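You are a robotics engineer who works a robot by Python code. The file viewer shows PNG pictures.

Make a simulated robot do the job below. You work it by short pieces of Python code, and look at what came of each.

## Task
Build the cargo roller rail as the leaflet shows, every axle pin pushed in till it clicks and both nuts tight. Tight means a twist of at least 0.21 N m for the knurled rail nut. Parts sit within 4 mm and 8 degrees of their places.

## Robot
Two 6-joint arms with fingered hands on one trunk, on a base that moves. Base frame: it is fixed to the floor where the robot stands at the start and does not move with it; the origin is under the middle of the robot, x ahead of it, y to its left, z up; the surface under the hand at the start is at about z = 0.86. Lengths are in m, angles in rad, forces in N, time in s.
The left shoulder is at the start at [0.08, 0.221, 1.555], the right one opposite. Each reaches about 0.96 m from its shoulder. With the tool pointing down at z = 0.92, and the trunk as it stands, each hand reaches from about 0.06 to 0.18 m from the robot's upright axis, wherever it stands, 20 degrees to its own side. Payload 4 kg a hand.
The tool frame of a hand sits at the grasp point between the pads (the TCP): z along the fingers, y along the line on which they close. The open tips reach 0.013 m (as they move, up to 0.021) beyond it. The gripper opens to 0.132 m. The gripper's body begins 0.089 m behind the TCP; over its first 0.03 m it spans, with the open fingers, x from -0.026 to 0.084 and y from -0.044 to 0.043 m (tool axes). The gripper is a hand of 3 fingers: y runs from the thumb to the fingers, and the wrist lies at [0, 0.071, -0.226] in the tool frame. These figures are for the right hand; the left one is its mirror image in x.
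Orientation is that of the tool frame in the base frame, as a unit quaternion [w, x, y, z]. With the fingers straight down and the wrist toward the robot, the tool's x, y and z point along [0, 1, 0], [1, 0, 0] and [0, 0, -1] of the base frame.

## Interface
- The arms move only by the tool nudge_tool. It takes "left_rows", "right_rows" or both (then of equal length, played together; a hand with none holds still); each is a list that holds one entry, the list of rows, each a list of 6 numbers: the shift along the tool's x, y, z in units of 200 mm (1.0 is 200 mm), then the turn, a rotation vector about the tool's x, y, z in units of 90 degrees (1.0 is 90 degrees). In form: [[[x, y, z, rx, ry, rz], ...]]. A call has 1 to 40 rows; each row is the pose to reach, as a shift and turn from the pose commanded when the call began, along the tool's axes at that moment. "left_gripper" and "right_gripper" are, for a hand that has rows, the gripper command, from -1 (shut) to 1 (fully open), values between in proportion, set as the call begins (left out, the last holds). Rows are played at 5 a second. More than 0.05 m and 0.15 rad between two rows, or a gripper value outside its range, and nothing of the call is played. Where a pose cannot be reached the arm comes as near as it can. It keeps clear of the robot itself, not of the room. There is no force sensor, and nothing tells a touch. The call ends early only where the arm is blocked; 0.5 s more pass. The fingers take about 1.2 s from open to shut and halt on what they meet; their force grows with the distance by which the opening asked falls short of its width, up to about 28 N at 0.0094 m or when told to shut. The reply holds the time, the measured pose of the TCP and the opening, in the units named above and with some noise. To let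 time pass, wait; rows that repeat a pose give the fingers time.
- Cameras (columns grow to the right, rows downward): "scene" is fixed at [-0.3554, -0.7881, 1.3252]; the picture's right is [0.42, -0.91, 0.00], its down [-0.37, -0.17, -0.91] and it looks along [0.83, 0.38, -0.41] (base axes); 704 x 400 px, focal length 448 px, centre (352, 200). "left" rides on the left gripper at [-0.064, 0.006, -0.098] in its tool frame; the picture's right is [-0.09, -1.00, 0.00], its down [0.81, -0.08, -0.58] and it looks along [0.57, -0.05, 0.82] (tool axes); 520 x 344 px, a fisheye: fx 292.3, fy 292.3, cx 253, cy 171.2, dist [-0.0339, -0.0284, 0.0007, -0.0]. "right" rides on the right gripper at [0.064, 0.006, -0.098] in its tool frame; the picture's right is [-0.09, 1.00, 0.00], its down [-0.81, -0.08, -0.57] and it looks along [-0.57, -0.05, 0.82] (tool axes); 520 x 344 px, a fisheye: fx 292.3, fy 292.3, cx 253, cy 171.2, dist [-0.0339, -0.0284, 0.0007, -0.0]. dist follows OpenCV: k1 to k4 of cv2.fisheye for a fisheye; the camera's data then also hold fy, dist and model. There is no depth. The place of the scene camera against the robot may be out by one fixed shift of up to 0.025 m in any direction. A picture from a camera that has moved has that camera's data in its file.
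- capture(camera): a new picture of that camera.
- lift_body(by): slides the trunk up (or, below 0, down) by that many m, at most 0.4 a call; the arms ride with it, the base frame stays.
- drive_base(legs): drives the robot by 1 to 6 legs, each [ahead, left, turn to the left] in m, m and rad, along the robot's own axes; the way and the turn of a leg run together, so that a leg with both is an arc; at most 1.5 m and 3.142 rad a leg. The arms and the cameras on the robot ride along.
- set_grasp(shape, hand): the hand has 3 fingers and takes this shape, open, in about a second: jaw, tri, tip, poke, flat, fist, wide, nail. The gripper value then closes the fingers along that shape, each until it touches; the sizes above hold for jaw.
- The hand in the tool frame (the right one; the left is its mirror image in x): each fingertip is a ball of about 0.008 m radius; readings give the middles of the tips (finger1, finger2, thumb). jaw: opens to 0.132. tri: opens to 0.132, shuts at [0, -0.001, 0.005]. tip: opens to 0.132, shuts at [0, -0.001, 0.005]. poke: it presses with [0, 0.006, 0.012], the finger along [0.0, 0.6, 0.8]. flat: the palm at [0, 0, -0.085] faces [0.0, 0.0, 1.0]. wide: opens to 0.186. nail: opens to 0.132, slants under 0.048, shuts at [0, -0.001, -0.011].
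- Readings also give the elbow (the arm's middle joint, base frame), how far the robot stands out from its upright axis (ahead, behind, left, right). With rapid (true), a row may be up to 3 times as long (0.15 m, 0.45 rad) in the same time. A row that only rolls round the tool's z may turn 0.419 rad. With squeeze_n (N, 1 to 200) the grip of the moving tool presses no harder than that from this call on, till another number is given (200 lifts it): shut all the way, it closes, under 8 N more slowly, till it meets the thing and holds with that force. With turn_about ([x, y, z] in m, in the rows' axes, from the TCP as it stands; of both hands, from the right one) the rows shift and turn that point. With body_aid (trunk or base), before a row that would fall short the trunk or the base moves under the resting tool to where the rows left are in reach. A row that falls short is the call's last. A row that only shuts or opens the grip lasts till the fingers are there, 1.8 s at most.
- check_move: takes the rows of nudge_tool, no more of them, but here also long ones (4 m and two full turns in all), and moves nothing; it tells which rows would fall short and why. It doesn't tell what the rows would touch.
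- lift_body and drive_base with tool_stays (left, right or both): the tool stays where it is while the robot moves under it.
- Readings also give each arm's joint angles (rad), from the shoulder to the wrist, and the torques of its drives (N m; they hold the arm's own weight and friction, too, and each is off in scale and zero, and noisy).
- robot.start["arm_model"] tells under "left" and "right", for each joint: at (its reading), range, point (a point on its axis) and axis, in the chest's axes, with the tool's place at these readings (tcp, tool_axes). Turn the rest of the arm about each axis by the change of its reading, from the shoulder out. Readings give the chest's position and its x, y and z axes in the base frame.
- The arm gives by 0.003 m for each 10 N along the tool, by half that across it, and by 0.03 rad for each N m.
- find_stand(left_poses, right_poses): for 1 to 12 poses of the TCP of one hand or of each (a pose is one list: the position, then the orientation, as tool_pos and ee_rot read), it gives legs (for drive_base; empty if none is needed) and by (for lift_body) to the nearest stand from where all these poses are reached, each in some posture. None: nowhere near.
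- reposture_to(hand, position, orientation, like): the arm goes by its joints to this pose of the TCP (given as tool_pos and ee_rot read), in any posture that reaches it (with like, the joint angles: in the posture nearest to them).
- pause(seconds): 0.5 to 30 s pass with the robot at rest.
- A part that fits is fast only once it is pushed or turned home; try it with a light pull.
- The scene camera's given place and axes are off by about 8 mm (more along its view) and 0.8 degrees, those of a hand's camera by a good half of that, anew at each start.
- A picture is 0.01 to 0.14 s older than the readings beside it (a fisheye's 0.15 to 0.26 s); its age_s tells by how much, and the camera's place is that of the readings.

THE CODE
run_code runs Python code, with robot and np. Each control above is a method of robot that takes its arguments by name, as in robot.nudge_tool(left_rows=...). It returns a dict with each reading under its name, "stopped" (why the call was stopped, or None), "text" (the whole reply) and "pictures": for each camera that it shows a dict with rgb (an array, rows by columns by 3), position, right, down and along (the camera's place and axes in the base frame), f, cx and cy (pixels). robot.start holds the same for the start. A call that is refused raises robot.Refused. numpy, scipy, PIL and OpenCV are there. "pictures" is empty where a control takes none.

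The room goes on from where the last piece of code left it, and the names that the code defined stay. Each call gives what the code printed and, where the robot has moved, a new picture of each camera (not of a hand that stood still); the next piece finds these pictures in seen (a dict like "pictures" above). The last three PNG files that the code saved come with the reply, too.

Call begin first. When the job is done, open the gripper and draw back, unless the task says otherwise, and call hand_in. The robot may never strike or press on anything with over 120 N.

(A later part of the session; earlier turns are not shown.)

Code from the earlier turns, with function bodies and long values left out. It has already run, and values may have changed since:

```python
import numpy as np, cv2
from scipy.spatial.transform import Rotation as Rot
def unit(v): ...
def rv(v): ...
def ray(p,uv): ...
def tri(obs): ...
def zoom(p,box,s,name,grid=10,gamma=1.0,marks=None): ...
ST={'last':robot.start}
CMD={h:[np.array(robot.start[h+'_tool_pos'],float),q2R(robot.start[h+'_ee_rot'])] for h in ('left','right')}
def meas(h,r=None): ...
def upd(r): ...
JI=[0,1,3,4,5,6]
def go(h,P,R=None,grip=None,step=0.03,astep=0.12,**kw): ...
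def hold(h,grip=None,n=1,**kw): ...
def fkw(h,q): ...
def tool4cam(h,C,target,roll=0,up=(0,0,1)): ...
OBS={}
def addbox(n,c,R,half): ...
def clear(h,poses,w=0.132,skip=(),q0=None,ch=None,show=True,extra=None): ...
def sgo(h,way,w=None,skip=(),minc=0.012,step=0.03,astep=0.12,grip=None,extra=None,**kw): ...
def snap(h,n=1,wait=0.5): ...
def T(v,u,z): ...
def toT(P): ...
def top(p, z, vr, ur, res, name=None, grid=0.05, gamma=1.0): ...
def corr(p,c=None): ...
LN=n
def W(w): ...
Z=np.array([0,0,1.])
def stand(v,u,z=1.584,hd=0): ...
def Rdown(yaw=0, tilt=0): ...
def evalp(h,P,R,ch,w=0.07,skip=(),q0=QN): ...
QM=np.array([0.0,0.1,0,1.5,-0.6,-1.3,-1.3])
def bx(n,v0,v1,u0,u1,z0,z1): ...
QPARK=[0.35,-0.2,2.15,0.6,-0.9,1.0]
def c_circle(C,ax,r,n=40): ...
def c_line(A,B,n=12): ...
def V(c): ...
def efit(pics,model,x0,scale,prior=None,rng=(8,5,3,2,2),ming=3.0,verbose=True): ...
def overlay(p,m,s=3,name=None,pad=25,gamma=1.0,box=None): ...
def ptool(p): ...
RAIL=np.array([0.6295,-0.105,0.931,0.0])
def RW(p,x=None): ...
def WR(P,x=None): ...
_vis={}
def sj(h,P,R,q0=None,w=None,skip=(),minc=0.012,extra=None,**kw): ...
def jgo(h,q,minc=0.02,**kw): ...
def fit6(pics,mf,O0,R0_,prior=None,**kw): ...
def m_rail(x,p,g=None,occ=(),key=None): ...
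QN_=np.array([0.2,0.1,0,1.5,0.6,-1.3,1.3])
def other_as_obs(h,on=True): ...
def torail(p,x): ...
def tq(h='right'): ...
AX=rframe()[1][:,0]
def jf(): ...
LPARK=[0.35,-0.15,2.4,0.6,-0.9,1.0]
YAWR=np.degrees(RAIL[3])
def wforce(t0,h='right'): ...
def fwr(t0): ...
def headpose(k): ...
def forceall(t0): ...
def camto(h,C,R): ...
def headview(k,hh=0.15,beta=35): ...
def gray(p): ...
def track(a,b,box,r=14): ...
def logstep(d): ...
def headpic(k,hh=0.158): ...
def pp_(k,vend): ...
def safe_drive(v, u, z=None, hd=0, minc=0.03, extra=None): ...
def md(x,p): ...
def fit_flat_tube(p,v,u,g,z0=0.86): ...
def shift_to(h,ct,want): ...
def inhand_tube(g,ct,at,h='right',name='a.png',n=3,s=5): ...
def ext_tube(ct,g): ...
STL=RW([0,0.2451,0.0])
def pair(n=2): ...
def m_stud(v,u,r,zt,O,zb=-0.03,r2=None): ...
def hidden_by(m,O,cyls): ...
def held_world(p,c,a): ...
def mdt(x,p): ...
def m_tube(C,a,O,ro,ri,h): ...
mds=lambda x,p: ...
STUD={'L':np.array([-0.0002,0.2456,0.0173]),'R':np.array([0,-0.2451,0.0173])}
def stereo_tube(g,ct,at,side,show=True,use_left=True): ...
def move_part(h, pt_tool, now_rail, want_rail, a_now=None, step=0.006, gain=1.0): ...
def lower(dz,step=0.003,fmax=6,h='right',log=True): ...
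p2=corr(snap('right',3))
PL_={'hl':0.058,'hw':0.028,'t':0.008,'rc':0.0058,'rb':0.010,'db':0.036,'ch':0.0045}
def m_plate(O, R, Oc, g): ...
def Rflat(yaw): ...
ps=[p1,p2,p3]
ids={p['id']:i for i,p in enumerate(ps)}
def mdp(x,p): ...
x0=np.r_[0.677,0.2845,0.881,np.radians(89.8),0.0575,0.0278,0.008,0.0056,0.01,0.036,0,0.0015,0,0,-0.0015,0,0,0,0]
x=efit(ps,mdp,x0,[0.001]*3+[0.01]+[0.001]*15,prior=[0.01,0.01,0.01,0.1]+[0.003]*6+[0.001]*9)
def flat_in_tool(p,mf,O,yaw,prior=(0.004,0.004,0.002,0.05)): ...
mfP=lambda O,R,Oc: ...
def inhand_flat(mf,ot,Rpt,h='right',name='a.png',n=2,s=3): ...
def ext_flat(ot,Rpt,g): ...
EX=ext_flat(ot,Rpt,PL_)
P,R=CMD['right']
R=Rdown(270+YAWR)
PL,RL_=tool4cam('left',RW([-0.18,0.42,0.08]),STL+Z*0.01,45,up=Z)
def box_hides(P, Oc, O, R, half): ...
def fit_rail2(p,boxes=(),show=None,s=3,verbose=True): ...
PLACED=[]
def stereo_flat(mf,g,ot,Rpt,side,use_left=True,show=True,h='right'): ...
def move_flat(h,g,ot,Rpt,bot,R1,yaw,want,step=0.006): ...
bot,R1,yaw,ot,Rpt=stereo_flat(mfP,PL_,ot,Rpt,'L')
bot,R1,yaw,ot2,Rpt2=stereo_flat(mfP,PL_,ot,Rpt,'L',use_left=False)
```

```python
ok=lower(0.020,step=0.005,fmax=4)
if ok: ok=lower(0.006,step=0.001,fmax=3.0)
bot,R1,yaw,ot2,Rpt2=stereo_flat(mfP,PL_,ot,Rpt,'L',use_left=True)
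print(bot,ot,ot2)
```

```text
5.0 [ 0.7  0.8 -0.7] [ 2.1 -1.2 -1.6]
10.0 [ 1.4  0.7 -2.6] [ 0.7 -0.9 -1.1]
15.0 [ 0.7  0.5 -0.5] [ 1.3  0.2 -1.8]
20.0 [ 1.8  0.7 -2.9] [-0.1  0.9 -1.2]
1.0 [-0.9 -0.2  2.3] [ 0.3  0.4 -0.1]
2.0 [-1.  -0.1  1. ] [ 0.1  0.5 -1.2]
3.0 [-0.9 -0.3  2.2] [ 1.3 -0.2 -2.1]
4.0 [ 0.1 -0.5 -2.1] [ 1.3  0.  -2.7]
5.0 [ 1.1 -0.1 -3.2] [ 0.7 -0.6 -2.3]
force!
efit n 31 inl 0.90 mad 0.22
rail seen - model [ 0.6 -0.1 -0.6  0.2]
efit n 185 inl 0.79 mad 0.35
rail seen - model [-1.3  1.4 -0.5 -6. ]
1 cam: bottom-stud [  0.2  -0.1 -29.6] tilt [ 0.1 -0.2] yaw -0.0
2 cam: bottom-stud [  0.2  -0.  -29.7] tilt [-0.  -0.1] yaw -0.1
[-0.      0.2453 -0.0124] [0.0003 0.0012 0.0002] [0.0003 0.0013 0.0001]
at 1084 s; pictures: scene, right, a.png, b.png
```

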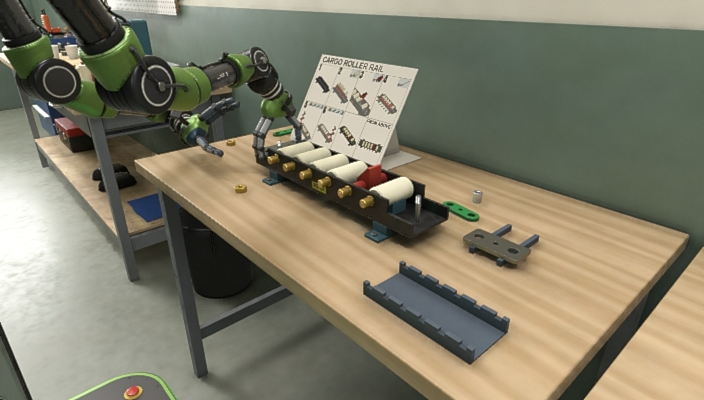

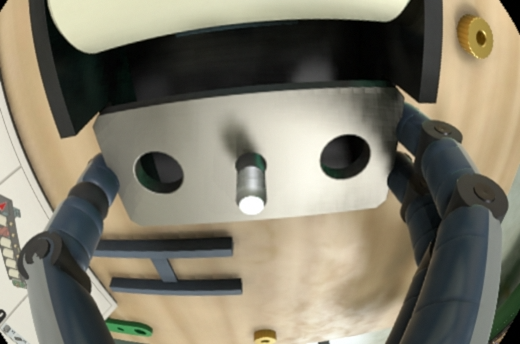

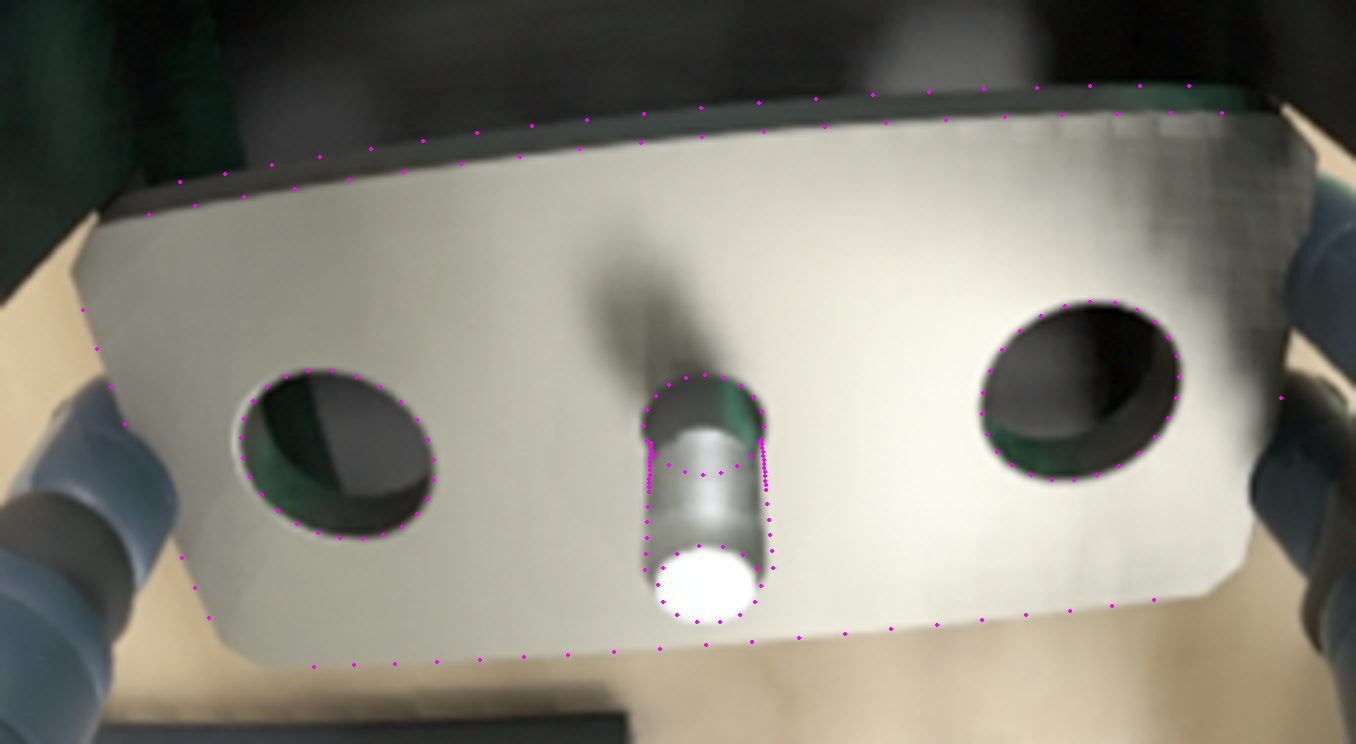

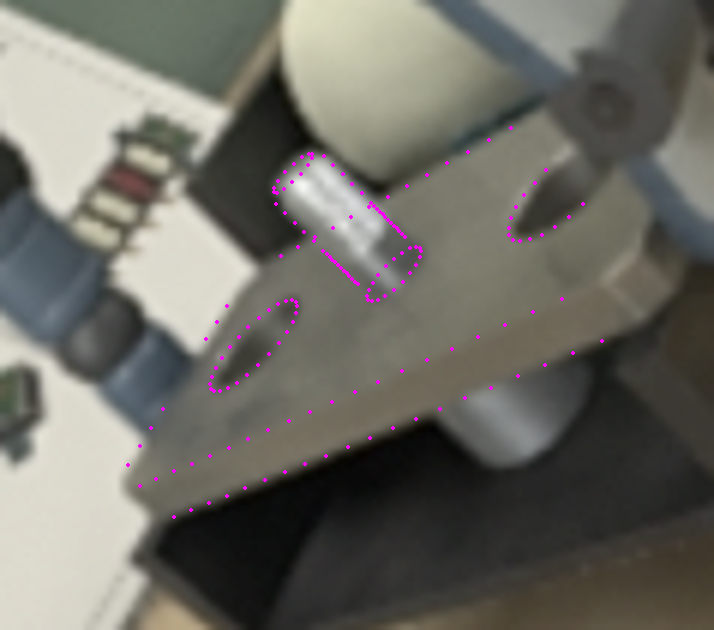

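```python
hold('right',1,5,quiet=True)
go('right',CMD['right'][0]+Z*0.06,step=0.01,quiet=True)
RRAIL=np.c_[AX,np.cross(Z,AX),Z]
PLACED.append((RW([0,0.2453,-0.0086]),RRAIL,np.array([0.058,0.028,0.0039])+0.001))
addbox('plL',RW([0,0.2453,-0.0086]),RRAIL,np.array([0.058,0.028,0.0039]))
p=corr(snap('right',2))
pp=torail(p,fit_rail2(p,PLACED))
r_=fit6([pp],mfP,RW([0,0.2453,-0.0047]),RRAIL,prior=(0.002,0.002,0.002,0.03,0.03,0.03))
print(WR(r_[0]),np.round(np.degrees(Rot.from_matrix(RRAIL.T@r_[1]).as_rotvec()),1))
LK=T(0.835,0.44,0.868)
for st in [(0.18,0.10,1.42),(0.18,0.10,1.48),(0.16,0.08,1.45),(0.20,0.10,1.48)]:
    ch=stand(*st)
    for yaw,q0 in ((180,QN_),(0,QM)):
        print(st,yaw,[evalp('left',LK+Z*dz,Rdown(yaw),ch,w=0.05,skip=('table',),q0=q0) for dz in (0.12,0.0045)])
for st in [(0.0,-0.08,1.5),(0.0,0.0,1.5),(0.0,0.10,1.5)]:
    ch=stand(*st)
    for yaw,q0 in ((180,QN_),(0,QM)):
        print(st,yaw,[evalp('left',STL+Z*dz,Rdown(yaw),ch,w=0.04,skip=('studL','plL'),q0=q0) for dz in (0.05,0.008)])
```

```text
efit n 36 inl 0.86 mad 0.20
rail seen - model [-0.5 -0.9 -1.2  0.2]
efit n 135 inl 0.93 mad 0.20
[ 0.0001  0.2451 -0.0044] [-0.3 -0.  -0.2]
(0.18, 0.1, 1.42) 180 [(array([ 0.32,  0.7 ,  1.14,  0.73, -1.98,  1.51]), np.float64(0.03), 0.027), (array([ 0.32,  0.7 ,  0.8 ,  0.66, -1.72,  1.28]), np.float64(0.29), -0.003)]
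(0.18, 0.1, 1.42) 0 [(array([ 0.08,  0.61,  1.3 , -0.71, -1.78, -1.85]), np.float64(0.23), 0.027), (array([ 0.08,  0.58,  1.  , -0.7 , -1.53, -1.65]), np.float64(0.47), -0.003)]
(0.18, 0.1, 1.48) 180 [(array([ 0.32,  0.68,  1.  ,  0.69, -1.86,  1.4 ]), np.float64(0.15), 0.027), (array([ 0.32,  0.86,  0.32,  0.66, -1.46,  1.08]), np.float64(0.28), -0.003)]
(0.18, 0.1, 1.48) 0 [(array([ 0.08,  0.58,  1.17, -0.7 , -1.66, -1.75]), np.float64(0.35), 0.027), (array([ 0.08,  0.64,  0.74, -0.71, -1.37, -1.51]), np.float64(0.64), -0.003)]
(0.16, 0.08, 1.45) 180 [(array([ 0.34,  0.78,  0.9 ,  0.69, -1.88,  1.39]), np.float64(0.13), 0.027), None]
(0.16, 0.08, 1.45) 0 [(array([ 0.11,  0.66,  1.11, -0.7 , -1.66, -1.79]), np.float64(0.35), 0.027), (array([ 0.11,  0.7 ,  0.7 , -0.71, -1.38, -1.55]), np.float64(0.63), -0.003)]
(0.2, 0.1, 1.48) 180 [(array([ 0.33,  0.61,  1.12,  0.7 , -1.9 ,  1.42]), np.float64(0.1), 0.027), (array([ 0.33,  0.69,  0.65,  0.65, -1.59,  1.17]), np.float64(0.41), -0.003)]
(0.2, 0.1, 1.48) 0 [(array([ 0.09,  0.52,  1.27, -0.7 , -1.69, -1.78]), np.float64(0.32), 0.027), (array([ 0.09,  0.55,  0.89, -0.71, -1.42, -1.55]), np.float64(0.59), -0.003)]
(0.0, -0.08, 1.5) 180 [(array([ 0.13,  0.51,  1.22,  0.71, -1.77,  1.58]), np.float64(0.24), 0.033), (array([ 0.13,  0.51,  1.09,  0.7 , -1.68,  1.5 ]), np.float64(0.33), 0.008)]
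(0.0, -0.08, 1.5) 0 [(array([-0.13,  0.51,  1.21, -0.71, -1.77, -1.57]), np.float64(0.23), 0.034), (array([-0.13,  0.51,  1.09, -0.7 , -1.68, -1.49]), np.float64(0.33), 0.007)]
(0.0, 0.0, 1.5) 180 [(array([-0.02,  0.5 ,  1.24,  0.7 , -1.69,  1.69]), np.float64(0.32), 0.033), (array([-0.02,  0.5 ,  1.11,  0.7 , -1.59,  1.61]), np.float64(0.41), 0.008)]
(0.0, 0.0, 1.5) 0 [(array([-0.27,  0.56,  1.13, -0.7 , -1.84, -1.45]), np.float64(0.17), 0.034), (array([-0.27,  0.57,  1.  , -0.68, -1.74, -1.36]), np.float64(0.27), 0.007)]
(0.0, 0.1, 1.5) 180 [(array([-0.2 ,  0.53,  1.18,  0.68, -1.56,  1.81]), np.float64(0.45), 0.033), (array([-0.2 ,  0.53,  1.05,  0.69, -1.46,  1.73]), np.float64(0.55), 0.008)]
(0.0, 0.1, 1.5) 0 [(array([-0.43,  0.68,  0.92, -0.66, -1.87, -1.26]), np.float64(0.14), 0.034), (array([-0.43,  0.71,  0.74, -0.64, -1.75, -1.17]), np.float64(0.26), 0.007)]
at 1088 s; pictures: scene, right
```

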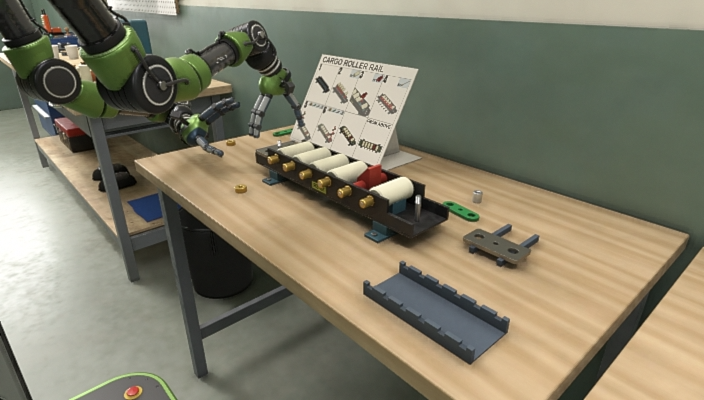

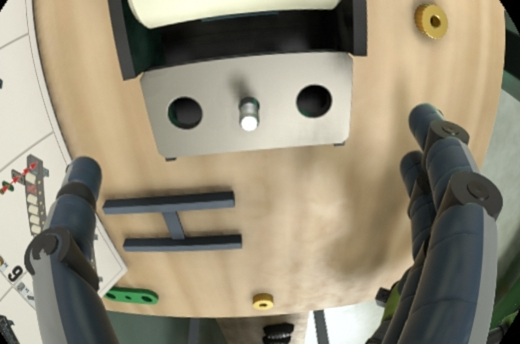

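```python
other_as_obs('right',True); jgo('left',LPARK); other_as_obs('right',False)
go('right',CMD['right'][0]+Z*0.03,quiet=True)
jgo('right',QPARK)
safe_drive(0.0,0.09,1.5)
safe_drive(0.19,0.09,1.44)
sj('left',LK+Z*0.075+T(-0.03,0.015,0),Rdown(180),q0=QN_,w=0.132,grip=W(0.09),minc=0.015)
p1=corr(snap('left',3))
top(p1,0.868,(0.76,0.91),(0.35,0.52),0.0002,'a.png',grid=0.01)
```

```text
clear left [('fwl', (0.056, 2, 18)), ('table', (0.059, 0, 24)), ('plL', (0.061, 2, 18)), ('floor', (0.065, 2, 18))] n 18 ikerr 0.0000 margin 0.17 q [ 0.35 -0.15  2.4   0.6  -0.9   1.  ]
left t1092 P [0.7244 0.2477 1.2891] err mm [-1.5  0.9 -1.6] deg [-0.2 -0.1 -0.1] w 0.132 q [ 0.37 -0.17  2.41  0.63 -0.9   0.98]
clear right [('bw', (0.051, 3, 18)), ('fw', (0.059, 0, 0)), ('R0', (0.06, 6, 18)), ('plL', (0.07, 3, 18))] n 36 ikerr 0.0000 margin 0.40 q [ 0.35 -0.2   2.15  0.6  -0.9   1.  ]
right t1102 P [ 0.4186 -0.453   1.1322] err mm [-2.8  0.2  1. ] deg [ 0.1 -0.3  0.1] w 0.1311 q [ 0.36 -0.21  2.17  0.62 -0.91  0.99]
drive clearance 0.129
base [ 0.003  0.093 -0.322  1.496] R [ 0.566  -0.2944  1.1322] L [0.5624 0.4712 1.2898]
drive clearance 0.073
base [ 0.19   0.087 -0.15   1.44 ] R [ 0.7547 -0.2955  1.0748] L [0.7492 0.4673 1.2328]
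clear left [('leafstand', (0.015, 14, 18)), ('leaf', (0.025, 15, 18)), ('table', (0.069, 15, 18)), ('plateL', (0.08, 15, 18))] n 16 ikerr 0.0000 margin 0.06 q [ 0.39  0.57  1.17  0.7  -1.95  1.39]
left t1112 P [0.9203 0.093  0.9426] err mm [ 0.1  1.5 -0.4] deg [-0.2  0.2  0. ] w 0.0899 q [ 0.39  0.56  1.2   0.7  -1.96  1.39]
at 1113 s; pictures: scene, right, left, a.png
```

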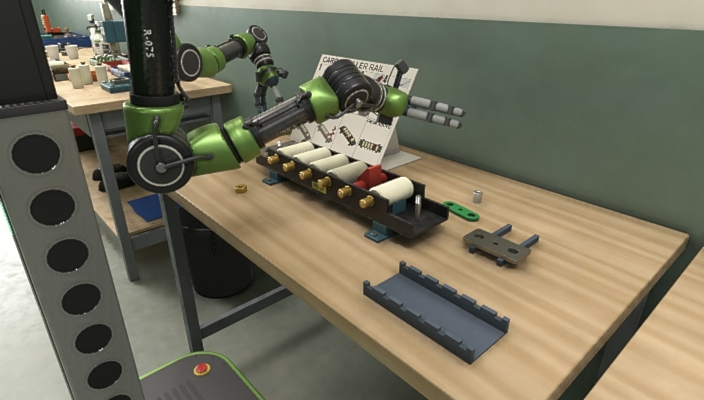

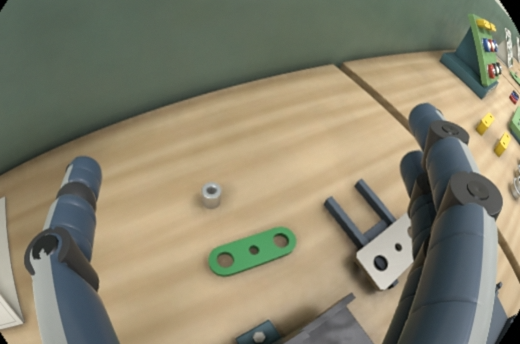

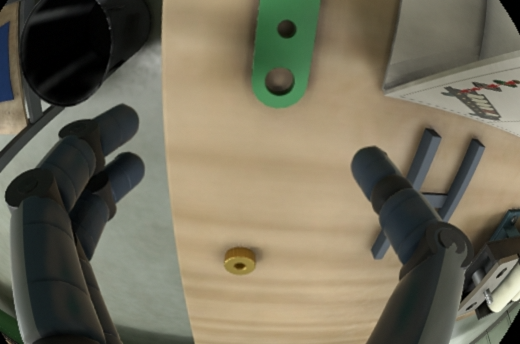

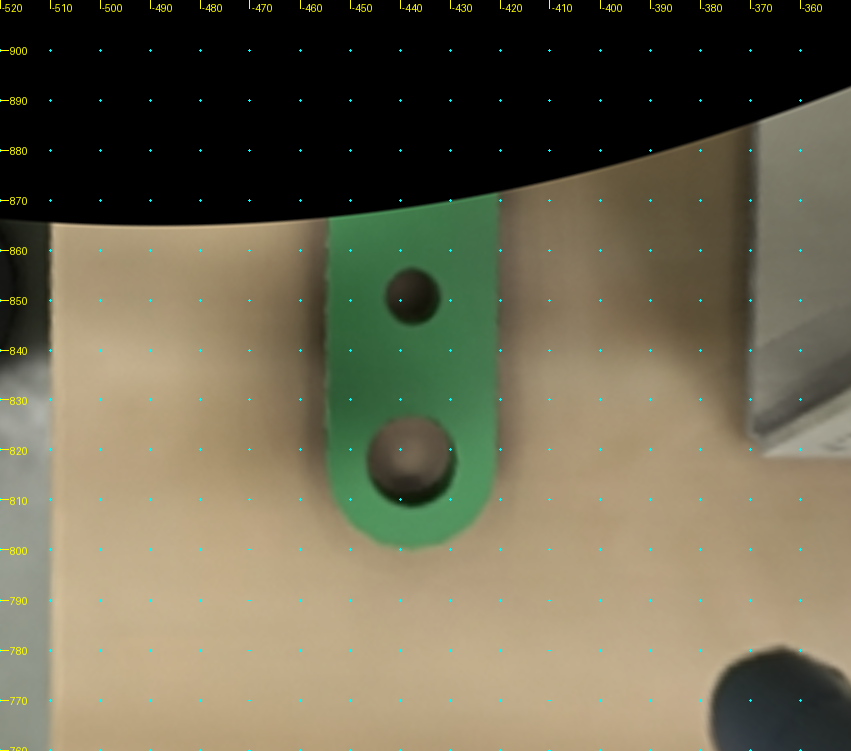

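```python
print(OBS['leaf'],OBS['leafstand'])
LK=T(0.851,0.4377,0.868)
hold('left',W(0.044),4,quiet=True)
clear('left',[(LK+Z*dz,Rdown(180)) for dz in (0.06,0.03,0.0045)],0.044)
sgo('left',[(LK+Z*0.04+T(0.012,0.008,0),Rdown(180))],w=0.044,minc=0.004)
p2=corr(snap('left',3))
LN={'hl':0.0505,'hw':0.017,'t':0.008,'rc':0.0055,'rb':0.009,'db':0.033}
def m_link(O,R,Oc,g):
    hl,hw,t=g['hl'],g['hw'],g['t']; c=hl-hw; m=[]
    f=lambda a,b,c_=0: O+R@np.array([a,b,c_])
    def both(P_,T_,N_):
        m.append((P_,T_,np.ones(len(P_),bool)))
        Q=P_-R[:,2]*t; d=Oc-Q; d/=np.linalg.norm(d,axis=1)[:,None]
        m.append((Q,T_,np.einsum('ij,ij->i',d,N_)>0.15))
    for s in (-1,1):
        P_,T_=c_line(f(-c,s*hw),f(c,s*hw),14); both(P_,T_,np.tile(R[:,1]*s,(14,1)))
        th=np.linspace(-1.45,1.45,16); N_=np.cos(th)[:,None]*R[:,0]*s+np.sin(th)[:,None]*R[:,1]
        both(f(s*c,0)+N_*hw,np.cross(R[:,2],N_),N_)
        m.append(V(c_circle(f(s*g['db'],0),R[:,2],g['rb'],24)))
    m.append(V(c_circle(f(0,0),R[:,2],g['rc'],20)))
    return m
ps=[p1,p2]; ids={p['id']:i for i,p in enumerate(ps)}
def mdl(x,p):
    g=dict(LN,hl=x[3],hw=x[4],t=x[5],rc=x[6],rb=x[7],db=x[8]); i=ids[p['id']]
    return m_link(T(x[0],x[1],0.86+x[5])+T(*x[9+3*i:12+3*i]),Rflat(np.degrees(x[2])),p['position'],g)
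x0=np.r_[0.851,0.4377,0,0.0505,0.017,0.008,0.0055,0.009,0.033,np.zeros(6)]
x=efit(ps,mdl,x0,[0.001]*2+[0.01]+[0.001]*12,prior=[0.01,0.01,0.1]+[0.003]*6+[0.001]*6)
print(np.round(x[:9],4),np.round(x[9:]*1000,1))
overlay(p2,mdl(x,p2),4,'a.png',pad=25)
```

```text
('b', array([ 0.8658, -0.2115,  0.9954]), array([[-0.4173,  0.4638, -0.7815],
       [-0.9088, -0.213 ,  0.3589],
       [ 0.    ,  0.86  ,  0.5103]]), array([0.215, 0.155, 0.004])) ('b', array([ 0.9195, -0.2198,  0.91  ]), array([[ 0.915 ,  0.4035,  0.    ],
       [-0.4035,  0.915 , -0.    ],
       [-0.    ,  0.    ,  1.    ]]), array([0.09, 0.21, 0.05]))
clear left [('leafstand', (-0.006, 1, 24)), ('table', (-0.001, 2, 18)), ('leaf', (0.003, 1, 24)), ('plateL', (0.087, 2, 23))] n 3 ikerr 0.0000 margin 0.19 q [ 0.33  0.75  0.66  0.65 -1.65  1.21]
clear left [('leafstand', (0.002, 2, 24)), ('leaf', (0.011, 2, 24)), ('table', (0.035, 2, 18)), ('plateL', (0.108, 1, 21))] n 3 ikerr 0.0000 margin 0.12 q [ 0.34  0.78  0.7   0.66 -1.72  1.26]
Traceback (most recent call last):
  File "code144", line 5, in <module>
    sgo('left',[(LK+Z*0.04+T(0.012,0.008,0),Rdown(180))],w=0.044,minc=0.004)
    ~~~^^^^^^^^^^^^^^^^^^^^^^^^^^^^^^^^^^^^^^^^^^^^^^^^^^^^^^^^^^^^^^^^^^^^^
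RuntimeError: too close or infeasible 0.002
at 1114 s; pictures: scene, left
```

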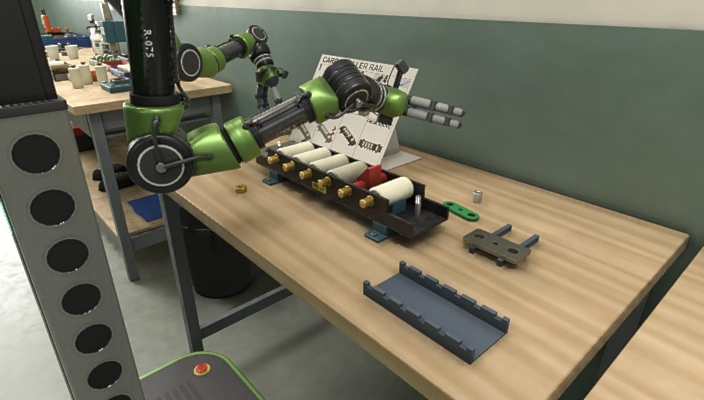

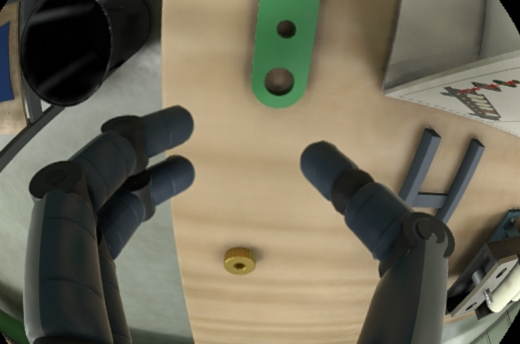

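```python
bx('leafstand',0.865,1.03,-0.06,0.372,0.86,0.96); bx('leafbase',0.818,1.03,-0.06,0.372,0.86,0.868)
GV=T(-0.015,0,0)
clear('left',[(LK+GV+Z*dz,Rdown(180)) for dz in (0.06,0.03,0.0045)],0.044)
sgo('left',[(LK+GV+Z*0.045+T(0.008,0.008,0),Rdown(180))],w=0.044,minc=0.008)
p2=corr(snap('left',3))
LN={'hl':0.0505,'hw':0.017,'t':0.008,'rc':0.0055,'rb':0.009,'db':0.033}
def m_link(O,R,Oc,g):
    hl,hw,t=g['hl'],g['hw'],g['t']; c=hl-hw; m=[]
    f=lambda a,b,c_=0: O+R@np.array([a,b,c_])
    def both(P_,T_,N_):
        m.append((P_,T_,np.ones(len(P_),bool)))
        Q=P_-R[:,2]*t; d=Oc-Q; d/=np.linalg.norm(d,axis=1)[:,None]
        m.append((Q,T_,np.einsum('ij,ij->i',d,N_)>0.15))
    for s in (-1,1):
        P_,T_=c_line(f(-c,s*hw),f(c,s*hw),14); both(P_,T_,np.tile(R[:,1]*s,(14,1)))
        th=np.linspace(-1.45,1.45,16); N_=np.cos(th)[:,None]*R[:,0]*s+np.sin(th)[:,None]*R[:,1]
        both(f(s*c,0)+N_*hw,np.cross(R[:,2],N_),N_)
        m.append(V(c_circle(f(s*g['db'],0),R[:,2],g['rb'],24)))
    m.append(V(c_circle(f(0,0),R[:,2],g['rc'],20)))
    return m
ps=[p1,p2]; ids={p['id']:i for i,p in enumerate(ps)}
def mdl(x,p):
    g=dict(LN,hl=x[3],hw=x[4],t=x[5],rc=x[6],rb=x[7],db=x[8]); i=ids[p['id']]
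    return m_link(T(x[0],x[1],0.86+x[5])+T(*x[9+3*i:12+3*i]),Rflat(np.degrees(x[2])),p['position'],g)
x0=np.r_[0.851,0.4377,0,0.0505,0.017,0.008,0.0055,0.009,0.033,np.zeros(6)]
x=efit(ps,mdl,x0,[0.001]*2+[0.01]+[0.001]*12,prior=[0.01,0.01,0.1]+[0.003]*6+[0.001]*6)
print(np.round(x[:9],4),np.round(x[9:]*1000,1))
overlay(p2,mdl(x,p2),4,'a.png',pad=25)
```

```text
clear left [('table', (-0.001, 2, 18)), ('leaf', (0.003, 2, 24)), ('leafbase', (0.02, 2, 21)), ('leafstand', (0.021, 2, 24))] n 3 ikerr 0.0000 margin 0.16 q [ 0.34  0.68  0.79  0.66 -1.71  1.24]
clear left [('leaf', (0.012, 1, 24)), ('leafstand', (0.019, 1, 24)), ('table', (0.04, 1, 18)), ('leafbase', (0.051, 1, 18))] n 2 ikerr 0.0000 margin 0.13 q [ 0.35  0.69  0.88  0.67 -1.8   1.3 ]
left t1116 P [0.9536 0.0698 0.9132] err mm [1.5 2.6 0.2] deg [0.  0.1 0. ] w 0.0436 q [ 0.35  0.68  0.91  0.67 -1.81  1.31]
efit n 209 inl 0.98 mad 0.17
[ 0.8505  0.4377 -0.0099  0.0502  0.0168  0.0089  0.0055  0.009   0.0328] [ 0.3 -0.1 -0.1 -0.3  0.1  1.3]
at 1116 s; pictures: scene, left, a.png
```

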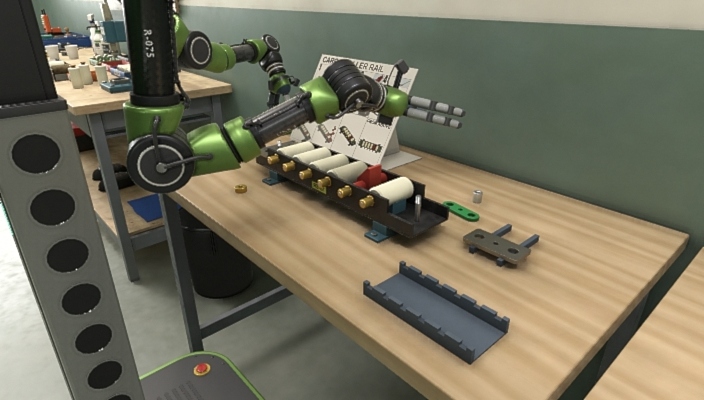

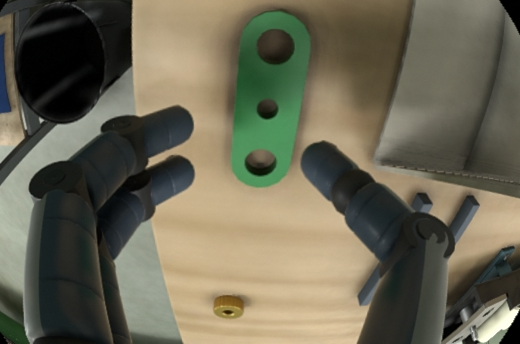

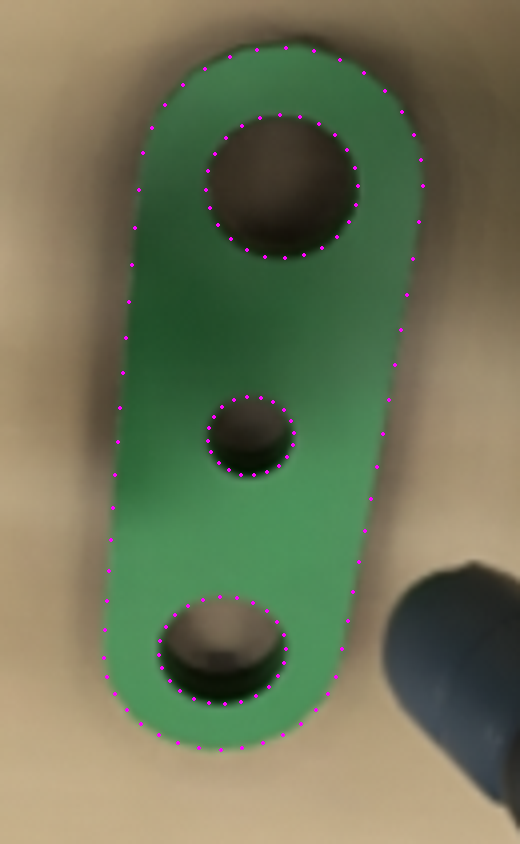

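```python
def JF(h):
    q=np.array(ST['last'][h+'_joint angles'],float); P0,R0_=fkw(h,q)[:2]; J=[]
    for i in JI:
        q2=q.copy(); q2[i]+=1e-4; P1,R1=fkw(h,q2)[:2]
        J.append(np.r_[(P1-P0)/1e-4,Rot.from_matrix(R1@R0_.T).as_rotvec()/1e-4])
    return np.array(J)
print(np.round(JF('right')[:,:3]-jf(),3).max())
def forceall(t0,h='right'):
    J=JF(h)[:,:3]; d=tq(h)-t0; w=np.array([.3,.3,.4,1,1,1])
    return np.round(toT(np.linalg.lstsq(J*w[:,None],d*w,rcond=None)[0]),1)
def lagh(h):
    P,R=meas(h); return np.round(toT(CMD[h][0]-P)*1000,1)
def lower(dz,step=0.003,fmax=6,h='right',log=True):
    t0=tq(h); P0,R0_=CMD[h]; n=int(np.ceil(dz/step-1e-6))
    for i in range(1,n+1):
        go(h,P0-Z*dz*i/n,R0_,step=0.004,quiet=True)
        F=forceall(t0,h)
        if log: print('%.1f'%(dz*i/n*1000),F,lagh(h))
        if abs(F[2])>fmax: print('force!'); return False
    return True
LN.update(hl=0.0504,hw=0.0169,t=0.008,rc=0.0055,rb=0.009,db=0.033)
mfL=lambda O,R,Oc: m_link(O,R,Oc,LN)
O,yawl,ot,Rpt,m=flat_in_tool(p2,mfL,T(0.8503,0.4378,0.869),-0.6); print(toT(O),yawl,ot,np.round(Rpt,3))
R=Rdown(180+yawl)
Pg=shift_to('left',ot,[-0.015,0.0,0.0045+0.004])
sgo('left',[(np.r_[Pg[:2],CMD['left'][0][2]-0.01],R),(Pg,R)],w=0.044,minc=0.002,step=0.008)
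p=corr(snap('left',3))
O,yawl,ot,Rpt,m=flat_in_tool(p,mfL,O,yawl); print(toT(O),yawl,ot,np.round(Rpt,3),ST['last']['left_fingertips'])
overlay(p,m,3,'a.png',pad=60)
```

```text
-0.0
efit n 128 inl 0.99 mad 0.18
[0.8499 0.4378 0.8695] -0.6255668365949222 [-0.0024 -0.0102  0.0432] [[-1.    -0.009 -0.001]
 [-0.009  1.     0.004]
 [ 0.001  0.004 -1.   ]]
clear left [('leaf', (0.0, 6, 24)), ('table', (0.005, 6, 18)), ('leafstand', (0.02, 0, 24)), ('leafbase', (0.023, 6, 20))] n 7 ikerr 0.0000 margin 0.20 q [ 0.34  0.65  0.86  0.66 -1.74  1.26]
Traceback (most recent call last):
  File "code146", line 26, in <module>
    sgo('left',[(np.r_[Pg[:2],CMD['left'][0][2]-0.01],R),(Pg,R)],w=0.044,minc=0.002,step=0.008)
    ~~~^^^^^^^^^^^^^^^^^^^^^^^^^^^^^^^^^^^^^^^^^^^^^^^^^^^^^^^^^^^^^^^^^^^^^^^^^^^^^^^^^^^^^^^^
RuntimeError: too close or infeasible 0.000
at 1116 s; pictures: none, as the robot has not moved
```

```python
zoom(p1,(370,40,520,140),7,'a.png'); zoom(p2,(365,130,520,220),7,'b.png')
```

```text
at 1116 s; pictures: a.png, b.png
```

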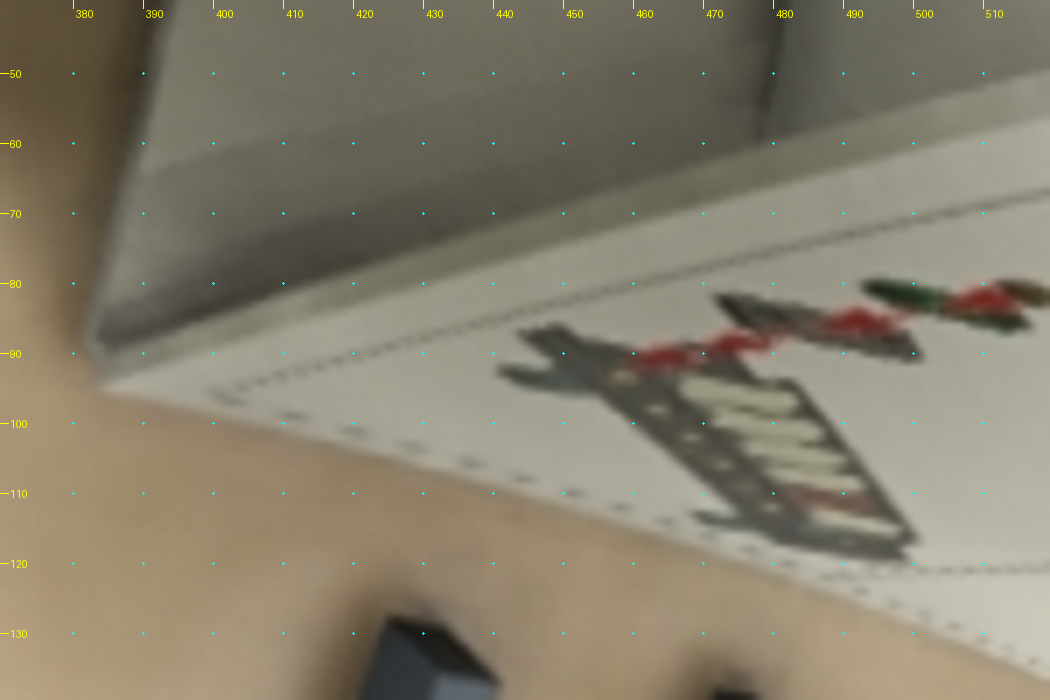

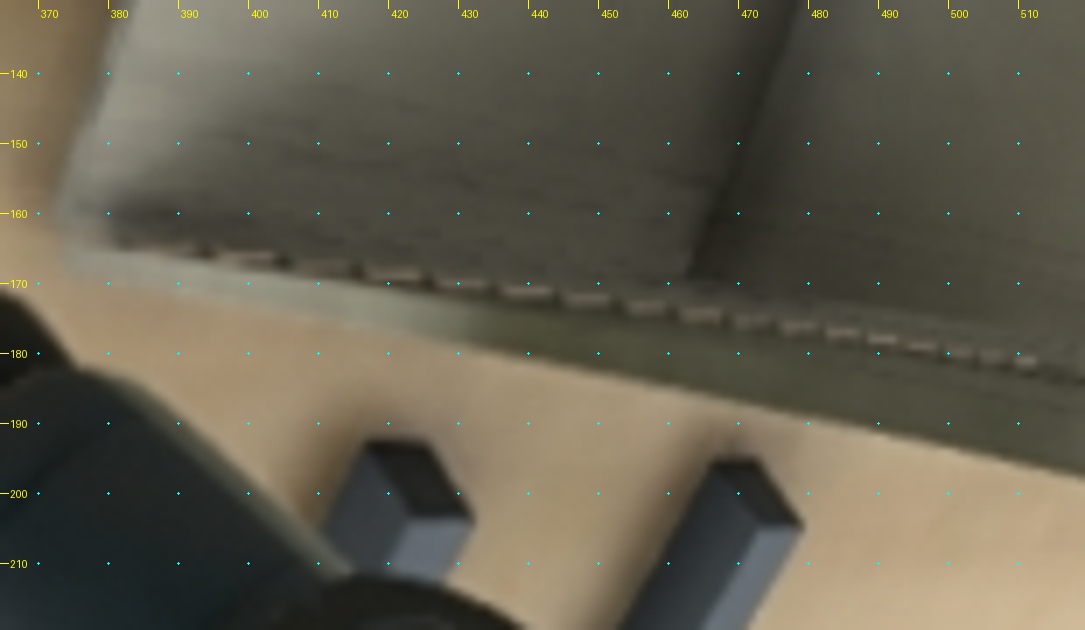

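```python
print(tri([(p1,(384,94.5)),(p2,(374.5,168.5))]))
c0=tri([(p1,(384,94.5)),(p2,(374.5,168.5))]); c0=c0[0] if isinstance(c0,tuple) else c0
print(toT(c0))
def rayd(p,uv):
    r_=ray(p,uv); return np.array(r_).reshape(-1)[-3:]
for p_,uvs in ((p1,[(420,82),(470,68.5),(515,57)]),(p2,[(420,177),(470,187),(515,197)])):
    for uv in uvs:
        d=rayd(p_,uv); o=p_['position']; t=(0.368-toT(o)[1])/toT(d)[1]; print(np.round(toT(o+t*d),4))
n1=np.cross(rayd(p1,(384,94.5)),rayd(p1,(515,57))); n2=np.cross(rayd(p2,(374.5,168.5)),rayd(p2,(515,197)))
print(np.round(toT(unit(np.cross(n1,n2))),3))
```

```text
(array([0.8994, 0.0066, 0.8713]), [array([0.5, 0.1]), array([-0.6, -0.1])])
[0.8202 0.369  0.8713]
[0.8413 0.368  0.906 ]
[0.8614 0.368  0.9427]
[0.876  0.368  0.9687]
[0.8444 0.368  0.9141]
[0.8621 0.368  0.9452]
[0.8742 0.368  0.9665]
[-0.494  0.004 -0.87 ]
at 1116 s; pictures: none, as the robot has not moved
```

```python
upl=unit(T(0.494,0,0.87)); ul=T(0,1,0); nl=np.cross(ul,upl)
cen=T(0.8222,0.369,0.8713)+upl*0.14-ul*0.1
addbox('leaf2',cen,np.c_[ul,upl,nl],np.array([0.1,0.155,0.003]))
sgo('left',[(np.r_[Pg[:2],CMD['left'][0][2]-0.01],R),(Pg,R)],w=0.044,minc=0.003,step=0.008,skip=('leaf',))
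p=corr(snap('left',3))
O,yawl,ot,Rpt,m=flat_in_tool(p,mfL,O,yawl); print(toT(O),yawl,ot,np.round(Rpt,3),ST['last']['left_fingertips'])
overlay(p,m,3,'a.png',pad=60)
```

```text
clear left [('table', (0.005, 6, 18)), ('leaf2', (0.009, 6, 24)), ('leafstand', (0.02, 0, 24)), ('leafbase', (0.023, 6, 20))] n 7 ikerr 0.0000 margin 0.20 q [ 0.34  0.65  0.86  0.66 -1.74  1.26]
left t1118 P [0.9371 0.0639 0.8777] err mm [ 0.6  1.  -0.6] deg [-0.  -0.   0.1] w 0.0436 q [ 0.34  0.64  0.88  0.66 -1.75  1.26]
efit n 115 inl 0.98 mad 0.22
[0.8489 0.4386 0.8683] -0.49120361930401835 [-0.0146  0.0009  0.0086] [[-1.     0.001  0.001]
 [ 0.001  1.     0.004]
 [-0.001  0.004 -1.   ]] [[-0.0106, 0.0297, 0.0056], [0.012, 0.0297, 0.0055], [0.0, -0.0314, 0.0038]]
at 1118 s; pictures: scene, left, a.png
```

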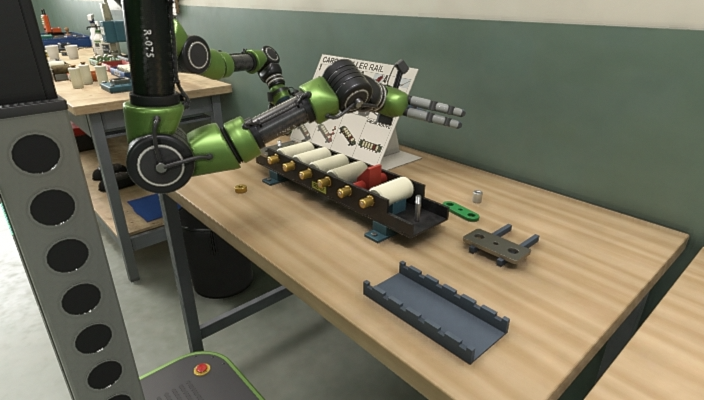

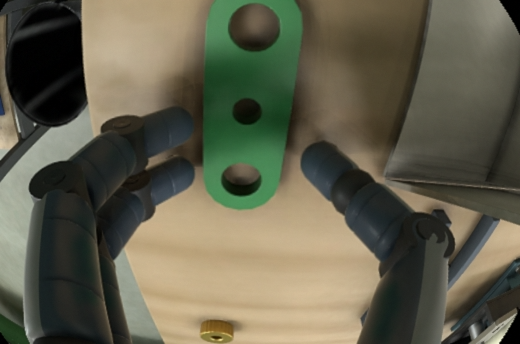

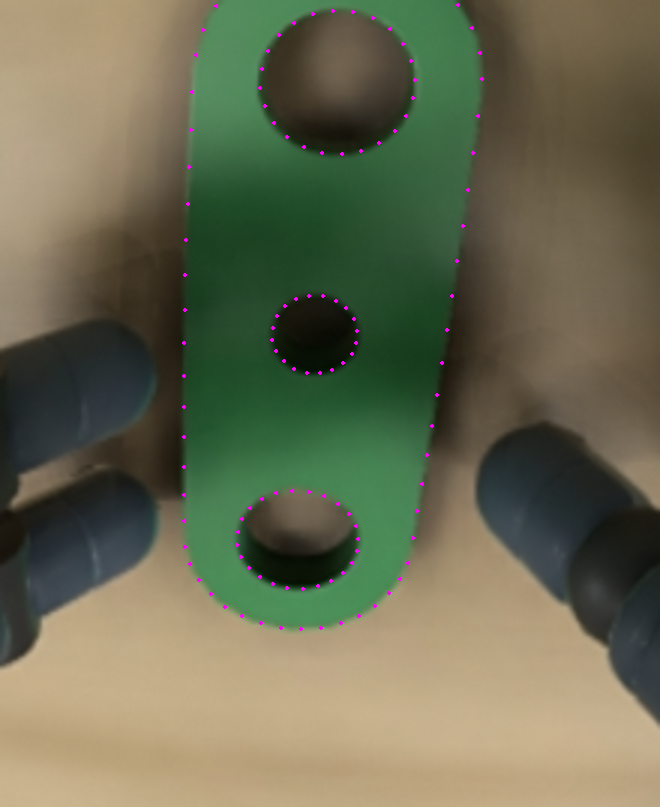

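```python
go('left',CMD['left'][0]+T(0,0.001,0),rv(AX*np.radians(1.0))@CMD['left'][1],quiet=True)
print(np.round(toT(CMD['left'][1][:,1]),3))
t0=tq('left'); P0=CMD['left'][0].copy()
for i in range(1,8):
    go('left',P0-Z*(0.001+0.0007*i),quiet=True)
    F=forceall(t0,'left'); print(i,F,np.round(tq('left')-t0,2),np.array(ST['last']['left_fingertips'])[:,1:].ravel())
    if F[2]<-2.5: break
p=corr(snap('left',2))
O,yawl,ot,Rpt,m=flat_in_tool(p,mfL,O,yawl); print(toT(O),yawl,ot)
```

```text
[0.011 1.    0.017]
1 [ 0.   0.1 -0.4] [ 0.03 -0.16 -0.19 -0.04  0.01 -0.01] [ 0.0297  0.0056  0.0297  0.0055 -0.0314  0.0038]
2 [-0.2  0.1 -0.2] [ 0.44  0.05 -0.38  0.03 -0.05 -0.07] [ 0.0297  0.0056  0.0297  0.0055 -0.0314  0.0038]
3 [ 0.3  0.1 -0.2] [-0.02  0.67 -0.58 -0.04  0.03 -0.08] [ 0.0297  0.0056  0.0297  0.0055 -0.0314  0.0038]
4 [-0.   0.3 -0.6] [ 0.99  0.04 -0.72  0.05 -0.01 -0.14] [ 0.0297  0.0056  0.0297  0.0055 -0.0314  0.0038]
5 [-0.4  0.6 -1.5] [ 1.33 -0.51 -1.24 -0.06 -0.05 -0.09] [ 0.0297  0.0056  0.0297  0.0055 -0.0314  0.0038]
6 [-0.6  0.7 -2. ] [ 1.31 -0.82 -1.48 -0.17 -0.08 -0.08] [ 0.0297  0.0056  0.0297  0.0055 -0.0314  0.0038]
7 [-0.8  1.5 -5.1] [ 1.34 -2.81 -2.08 -0.62 -0.01 -0.03] [ 0.0297  0.0056  0.0297  0.0055 -0.0314  0.0038]
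efit n 114 inl 0.98 mad 0.27
[0.8483 0.4383 0.8691] -0.3454833027393808 [-0.015   0.0001  0.0057]
at 1122 s; pictures: scene, left
```

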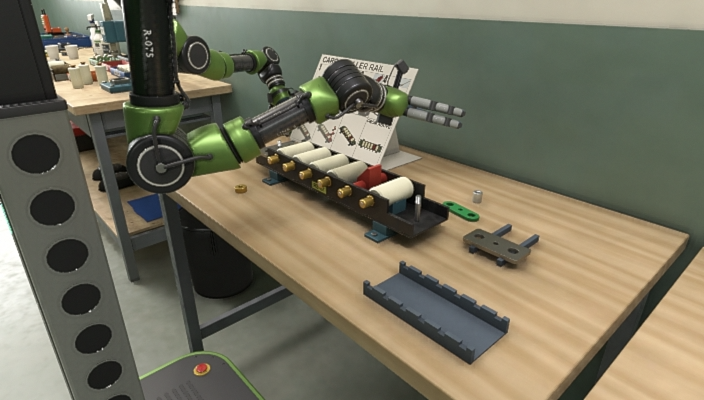

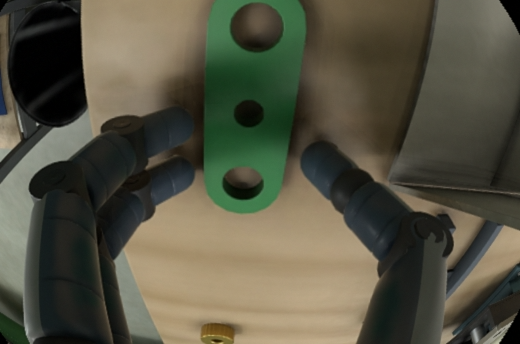

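```python
go('left',CMD['left'][0]+Z*0.0008,quiet=True)
hold('left',-1,5,squeeze_n=12,quiet=True)
print(ST['last']['left_grip_width'],ST['last']['left_fingertips'],forceall(t0,'left'))
ot,Rpt=inhand_flat(mfL,ot,Rpt,h='left')
go('left',CMD['left'][0]+Z*0.009,step=0.003,quiet=True)
ot,Rpt=inhand_flat(mfL,ot,Rpt,h='left')
upd(robot.pause(seconds=3)) if False else hold('left',None,10,quiet=True)
ot,Rpt=inhand_flat(mfL,ot,Rpt,h='left')
print(ST['last']['left_grip_width'],ST['last']['left_fingertips'])
```

```text
0.031 [[-0.012, 0.0231, 0.005], [0.0113, 0.0217, 0.0052], [0.0, -0.0243, 0.0042]] [-1.1  1.6 -3.4]
efit n 107 inl 0.98 mad 0.24
in tool [-14.8  -1.3   4.9] up [0.2 1.1] long x -57.3 w 0.031 pic 244
efit n 105 inl 0.98 mad 0.22
in tool [-14.7  -1.2   5.7] up [-0.9  0.7] long x -57.3 w 0.0308 pic 245
efit n 105 inl 0.99 mad 0.22
in tool [-14.7  -1.2   5.7] up [-0.9  0.6] long x -57.3 w 0.0308 pic 246
0.0308 [[-0.012, 0.0231, 0.005], [0.0113, 0.0217, 0.0052], [0.0, -0.0243, 0.0042]]
at 1130 s; pictures: scene, left, a.png
```

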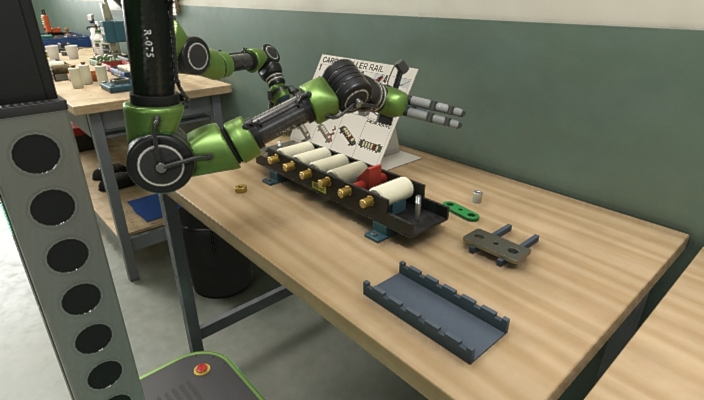

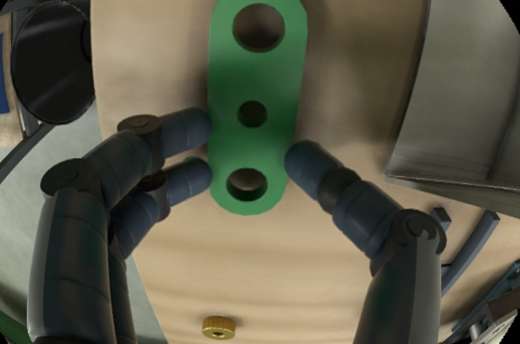

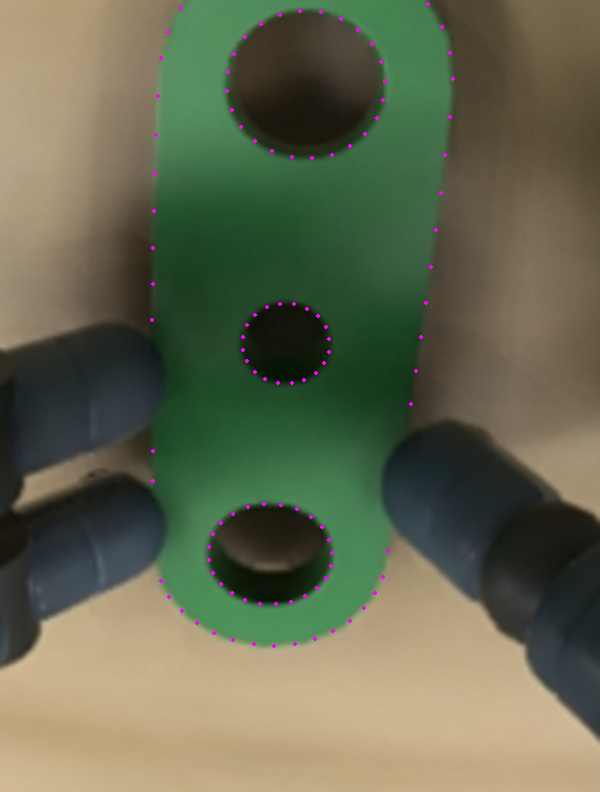

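```python
go('left',CMD['left'][0]-Z*0.004,quiet=True)
for i in range(2):
    hold('left',None,40,quiet=True)
    ot,Rpt=inhand_flat(mfL,ot,Rpt,h='left',n=3)
print(np.round(ot*1000,2),ST['last']['left_fingertips'])
```

```text
efit n 107 inl 0.95 mad 0.21
in tool [-14.7  -1.5   5.8] up [-1.1  0.6] long x -57.3 w 0.0303 pic 247
efit n 106 inl 0.96 mad 0.22
in tool [-14.7  -1.7   5.5] up [-0.5 -0.4] long x -57.3 w 0.0303 pic 248
[-14.75  -1.74   5.53] [[-0.0119, 0.021, 0.005], [0.0124, 0.0214, 0.0042], [0.0, -0.0243, 0.0042]]
at 1148 s; pictures: scene, left, a.png
```

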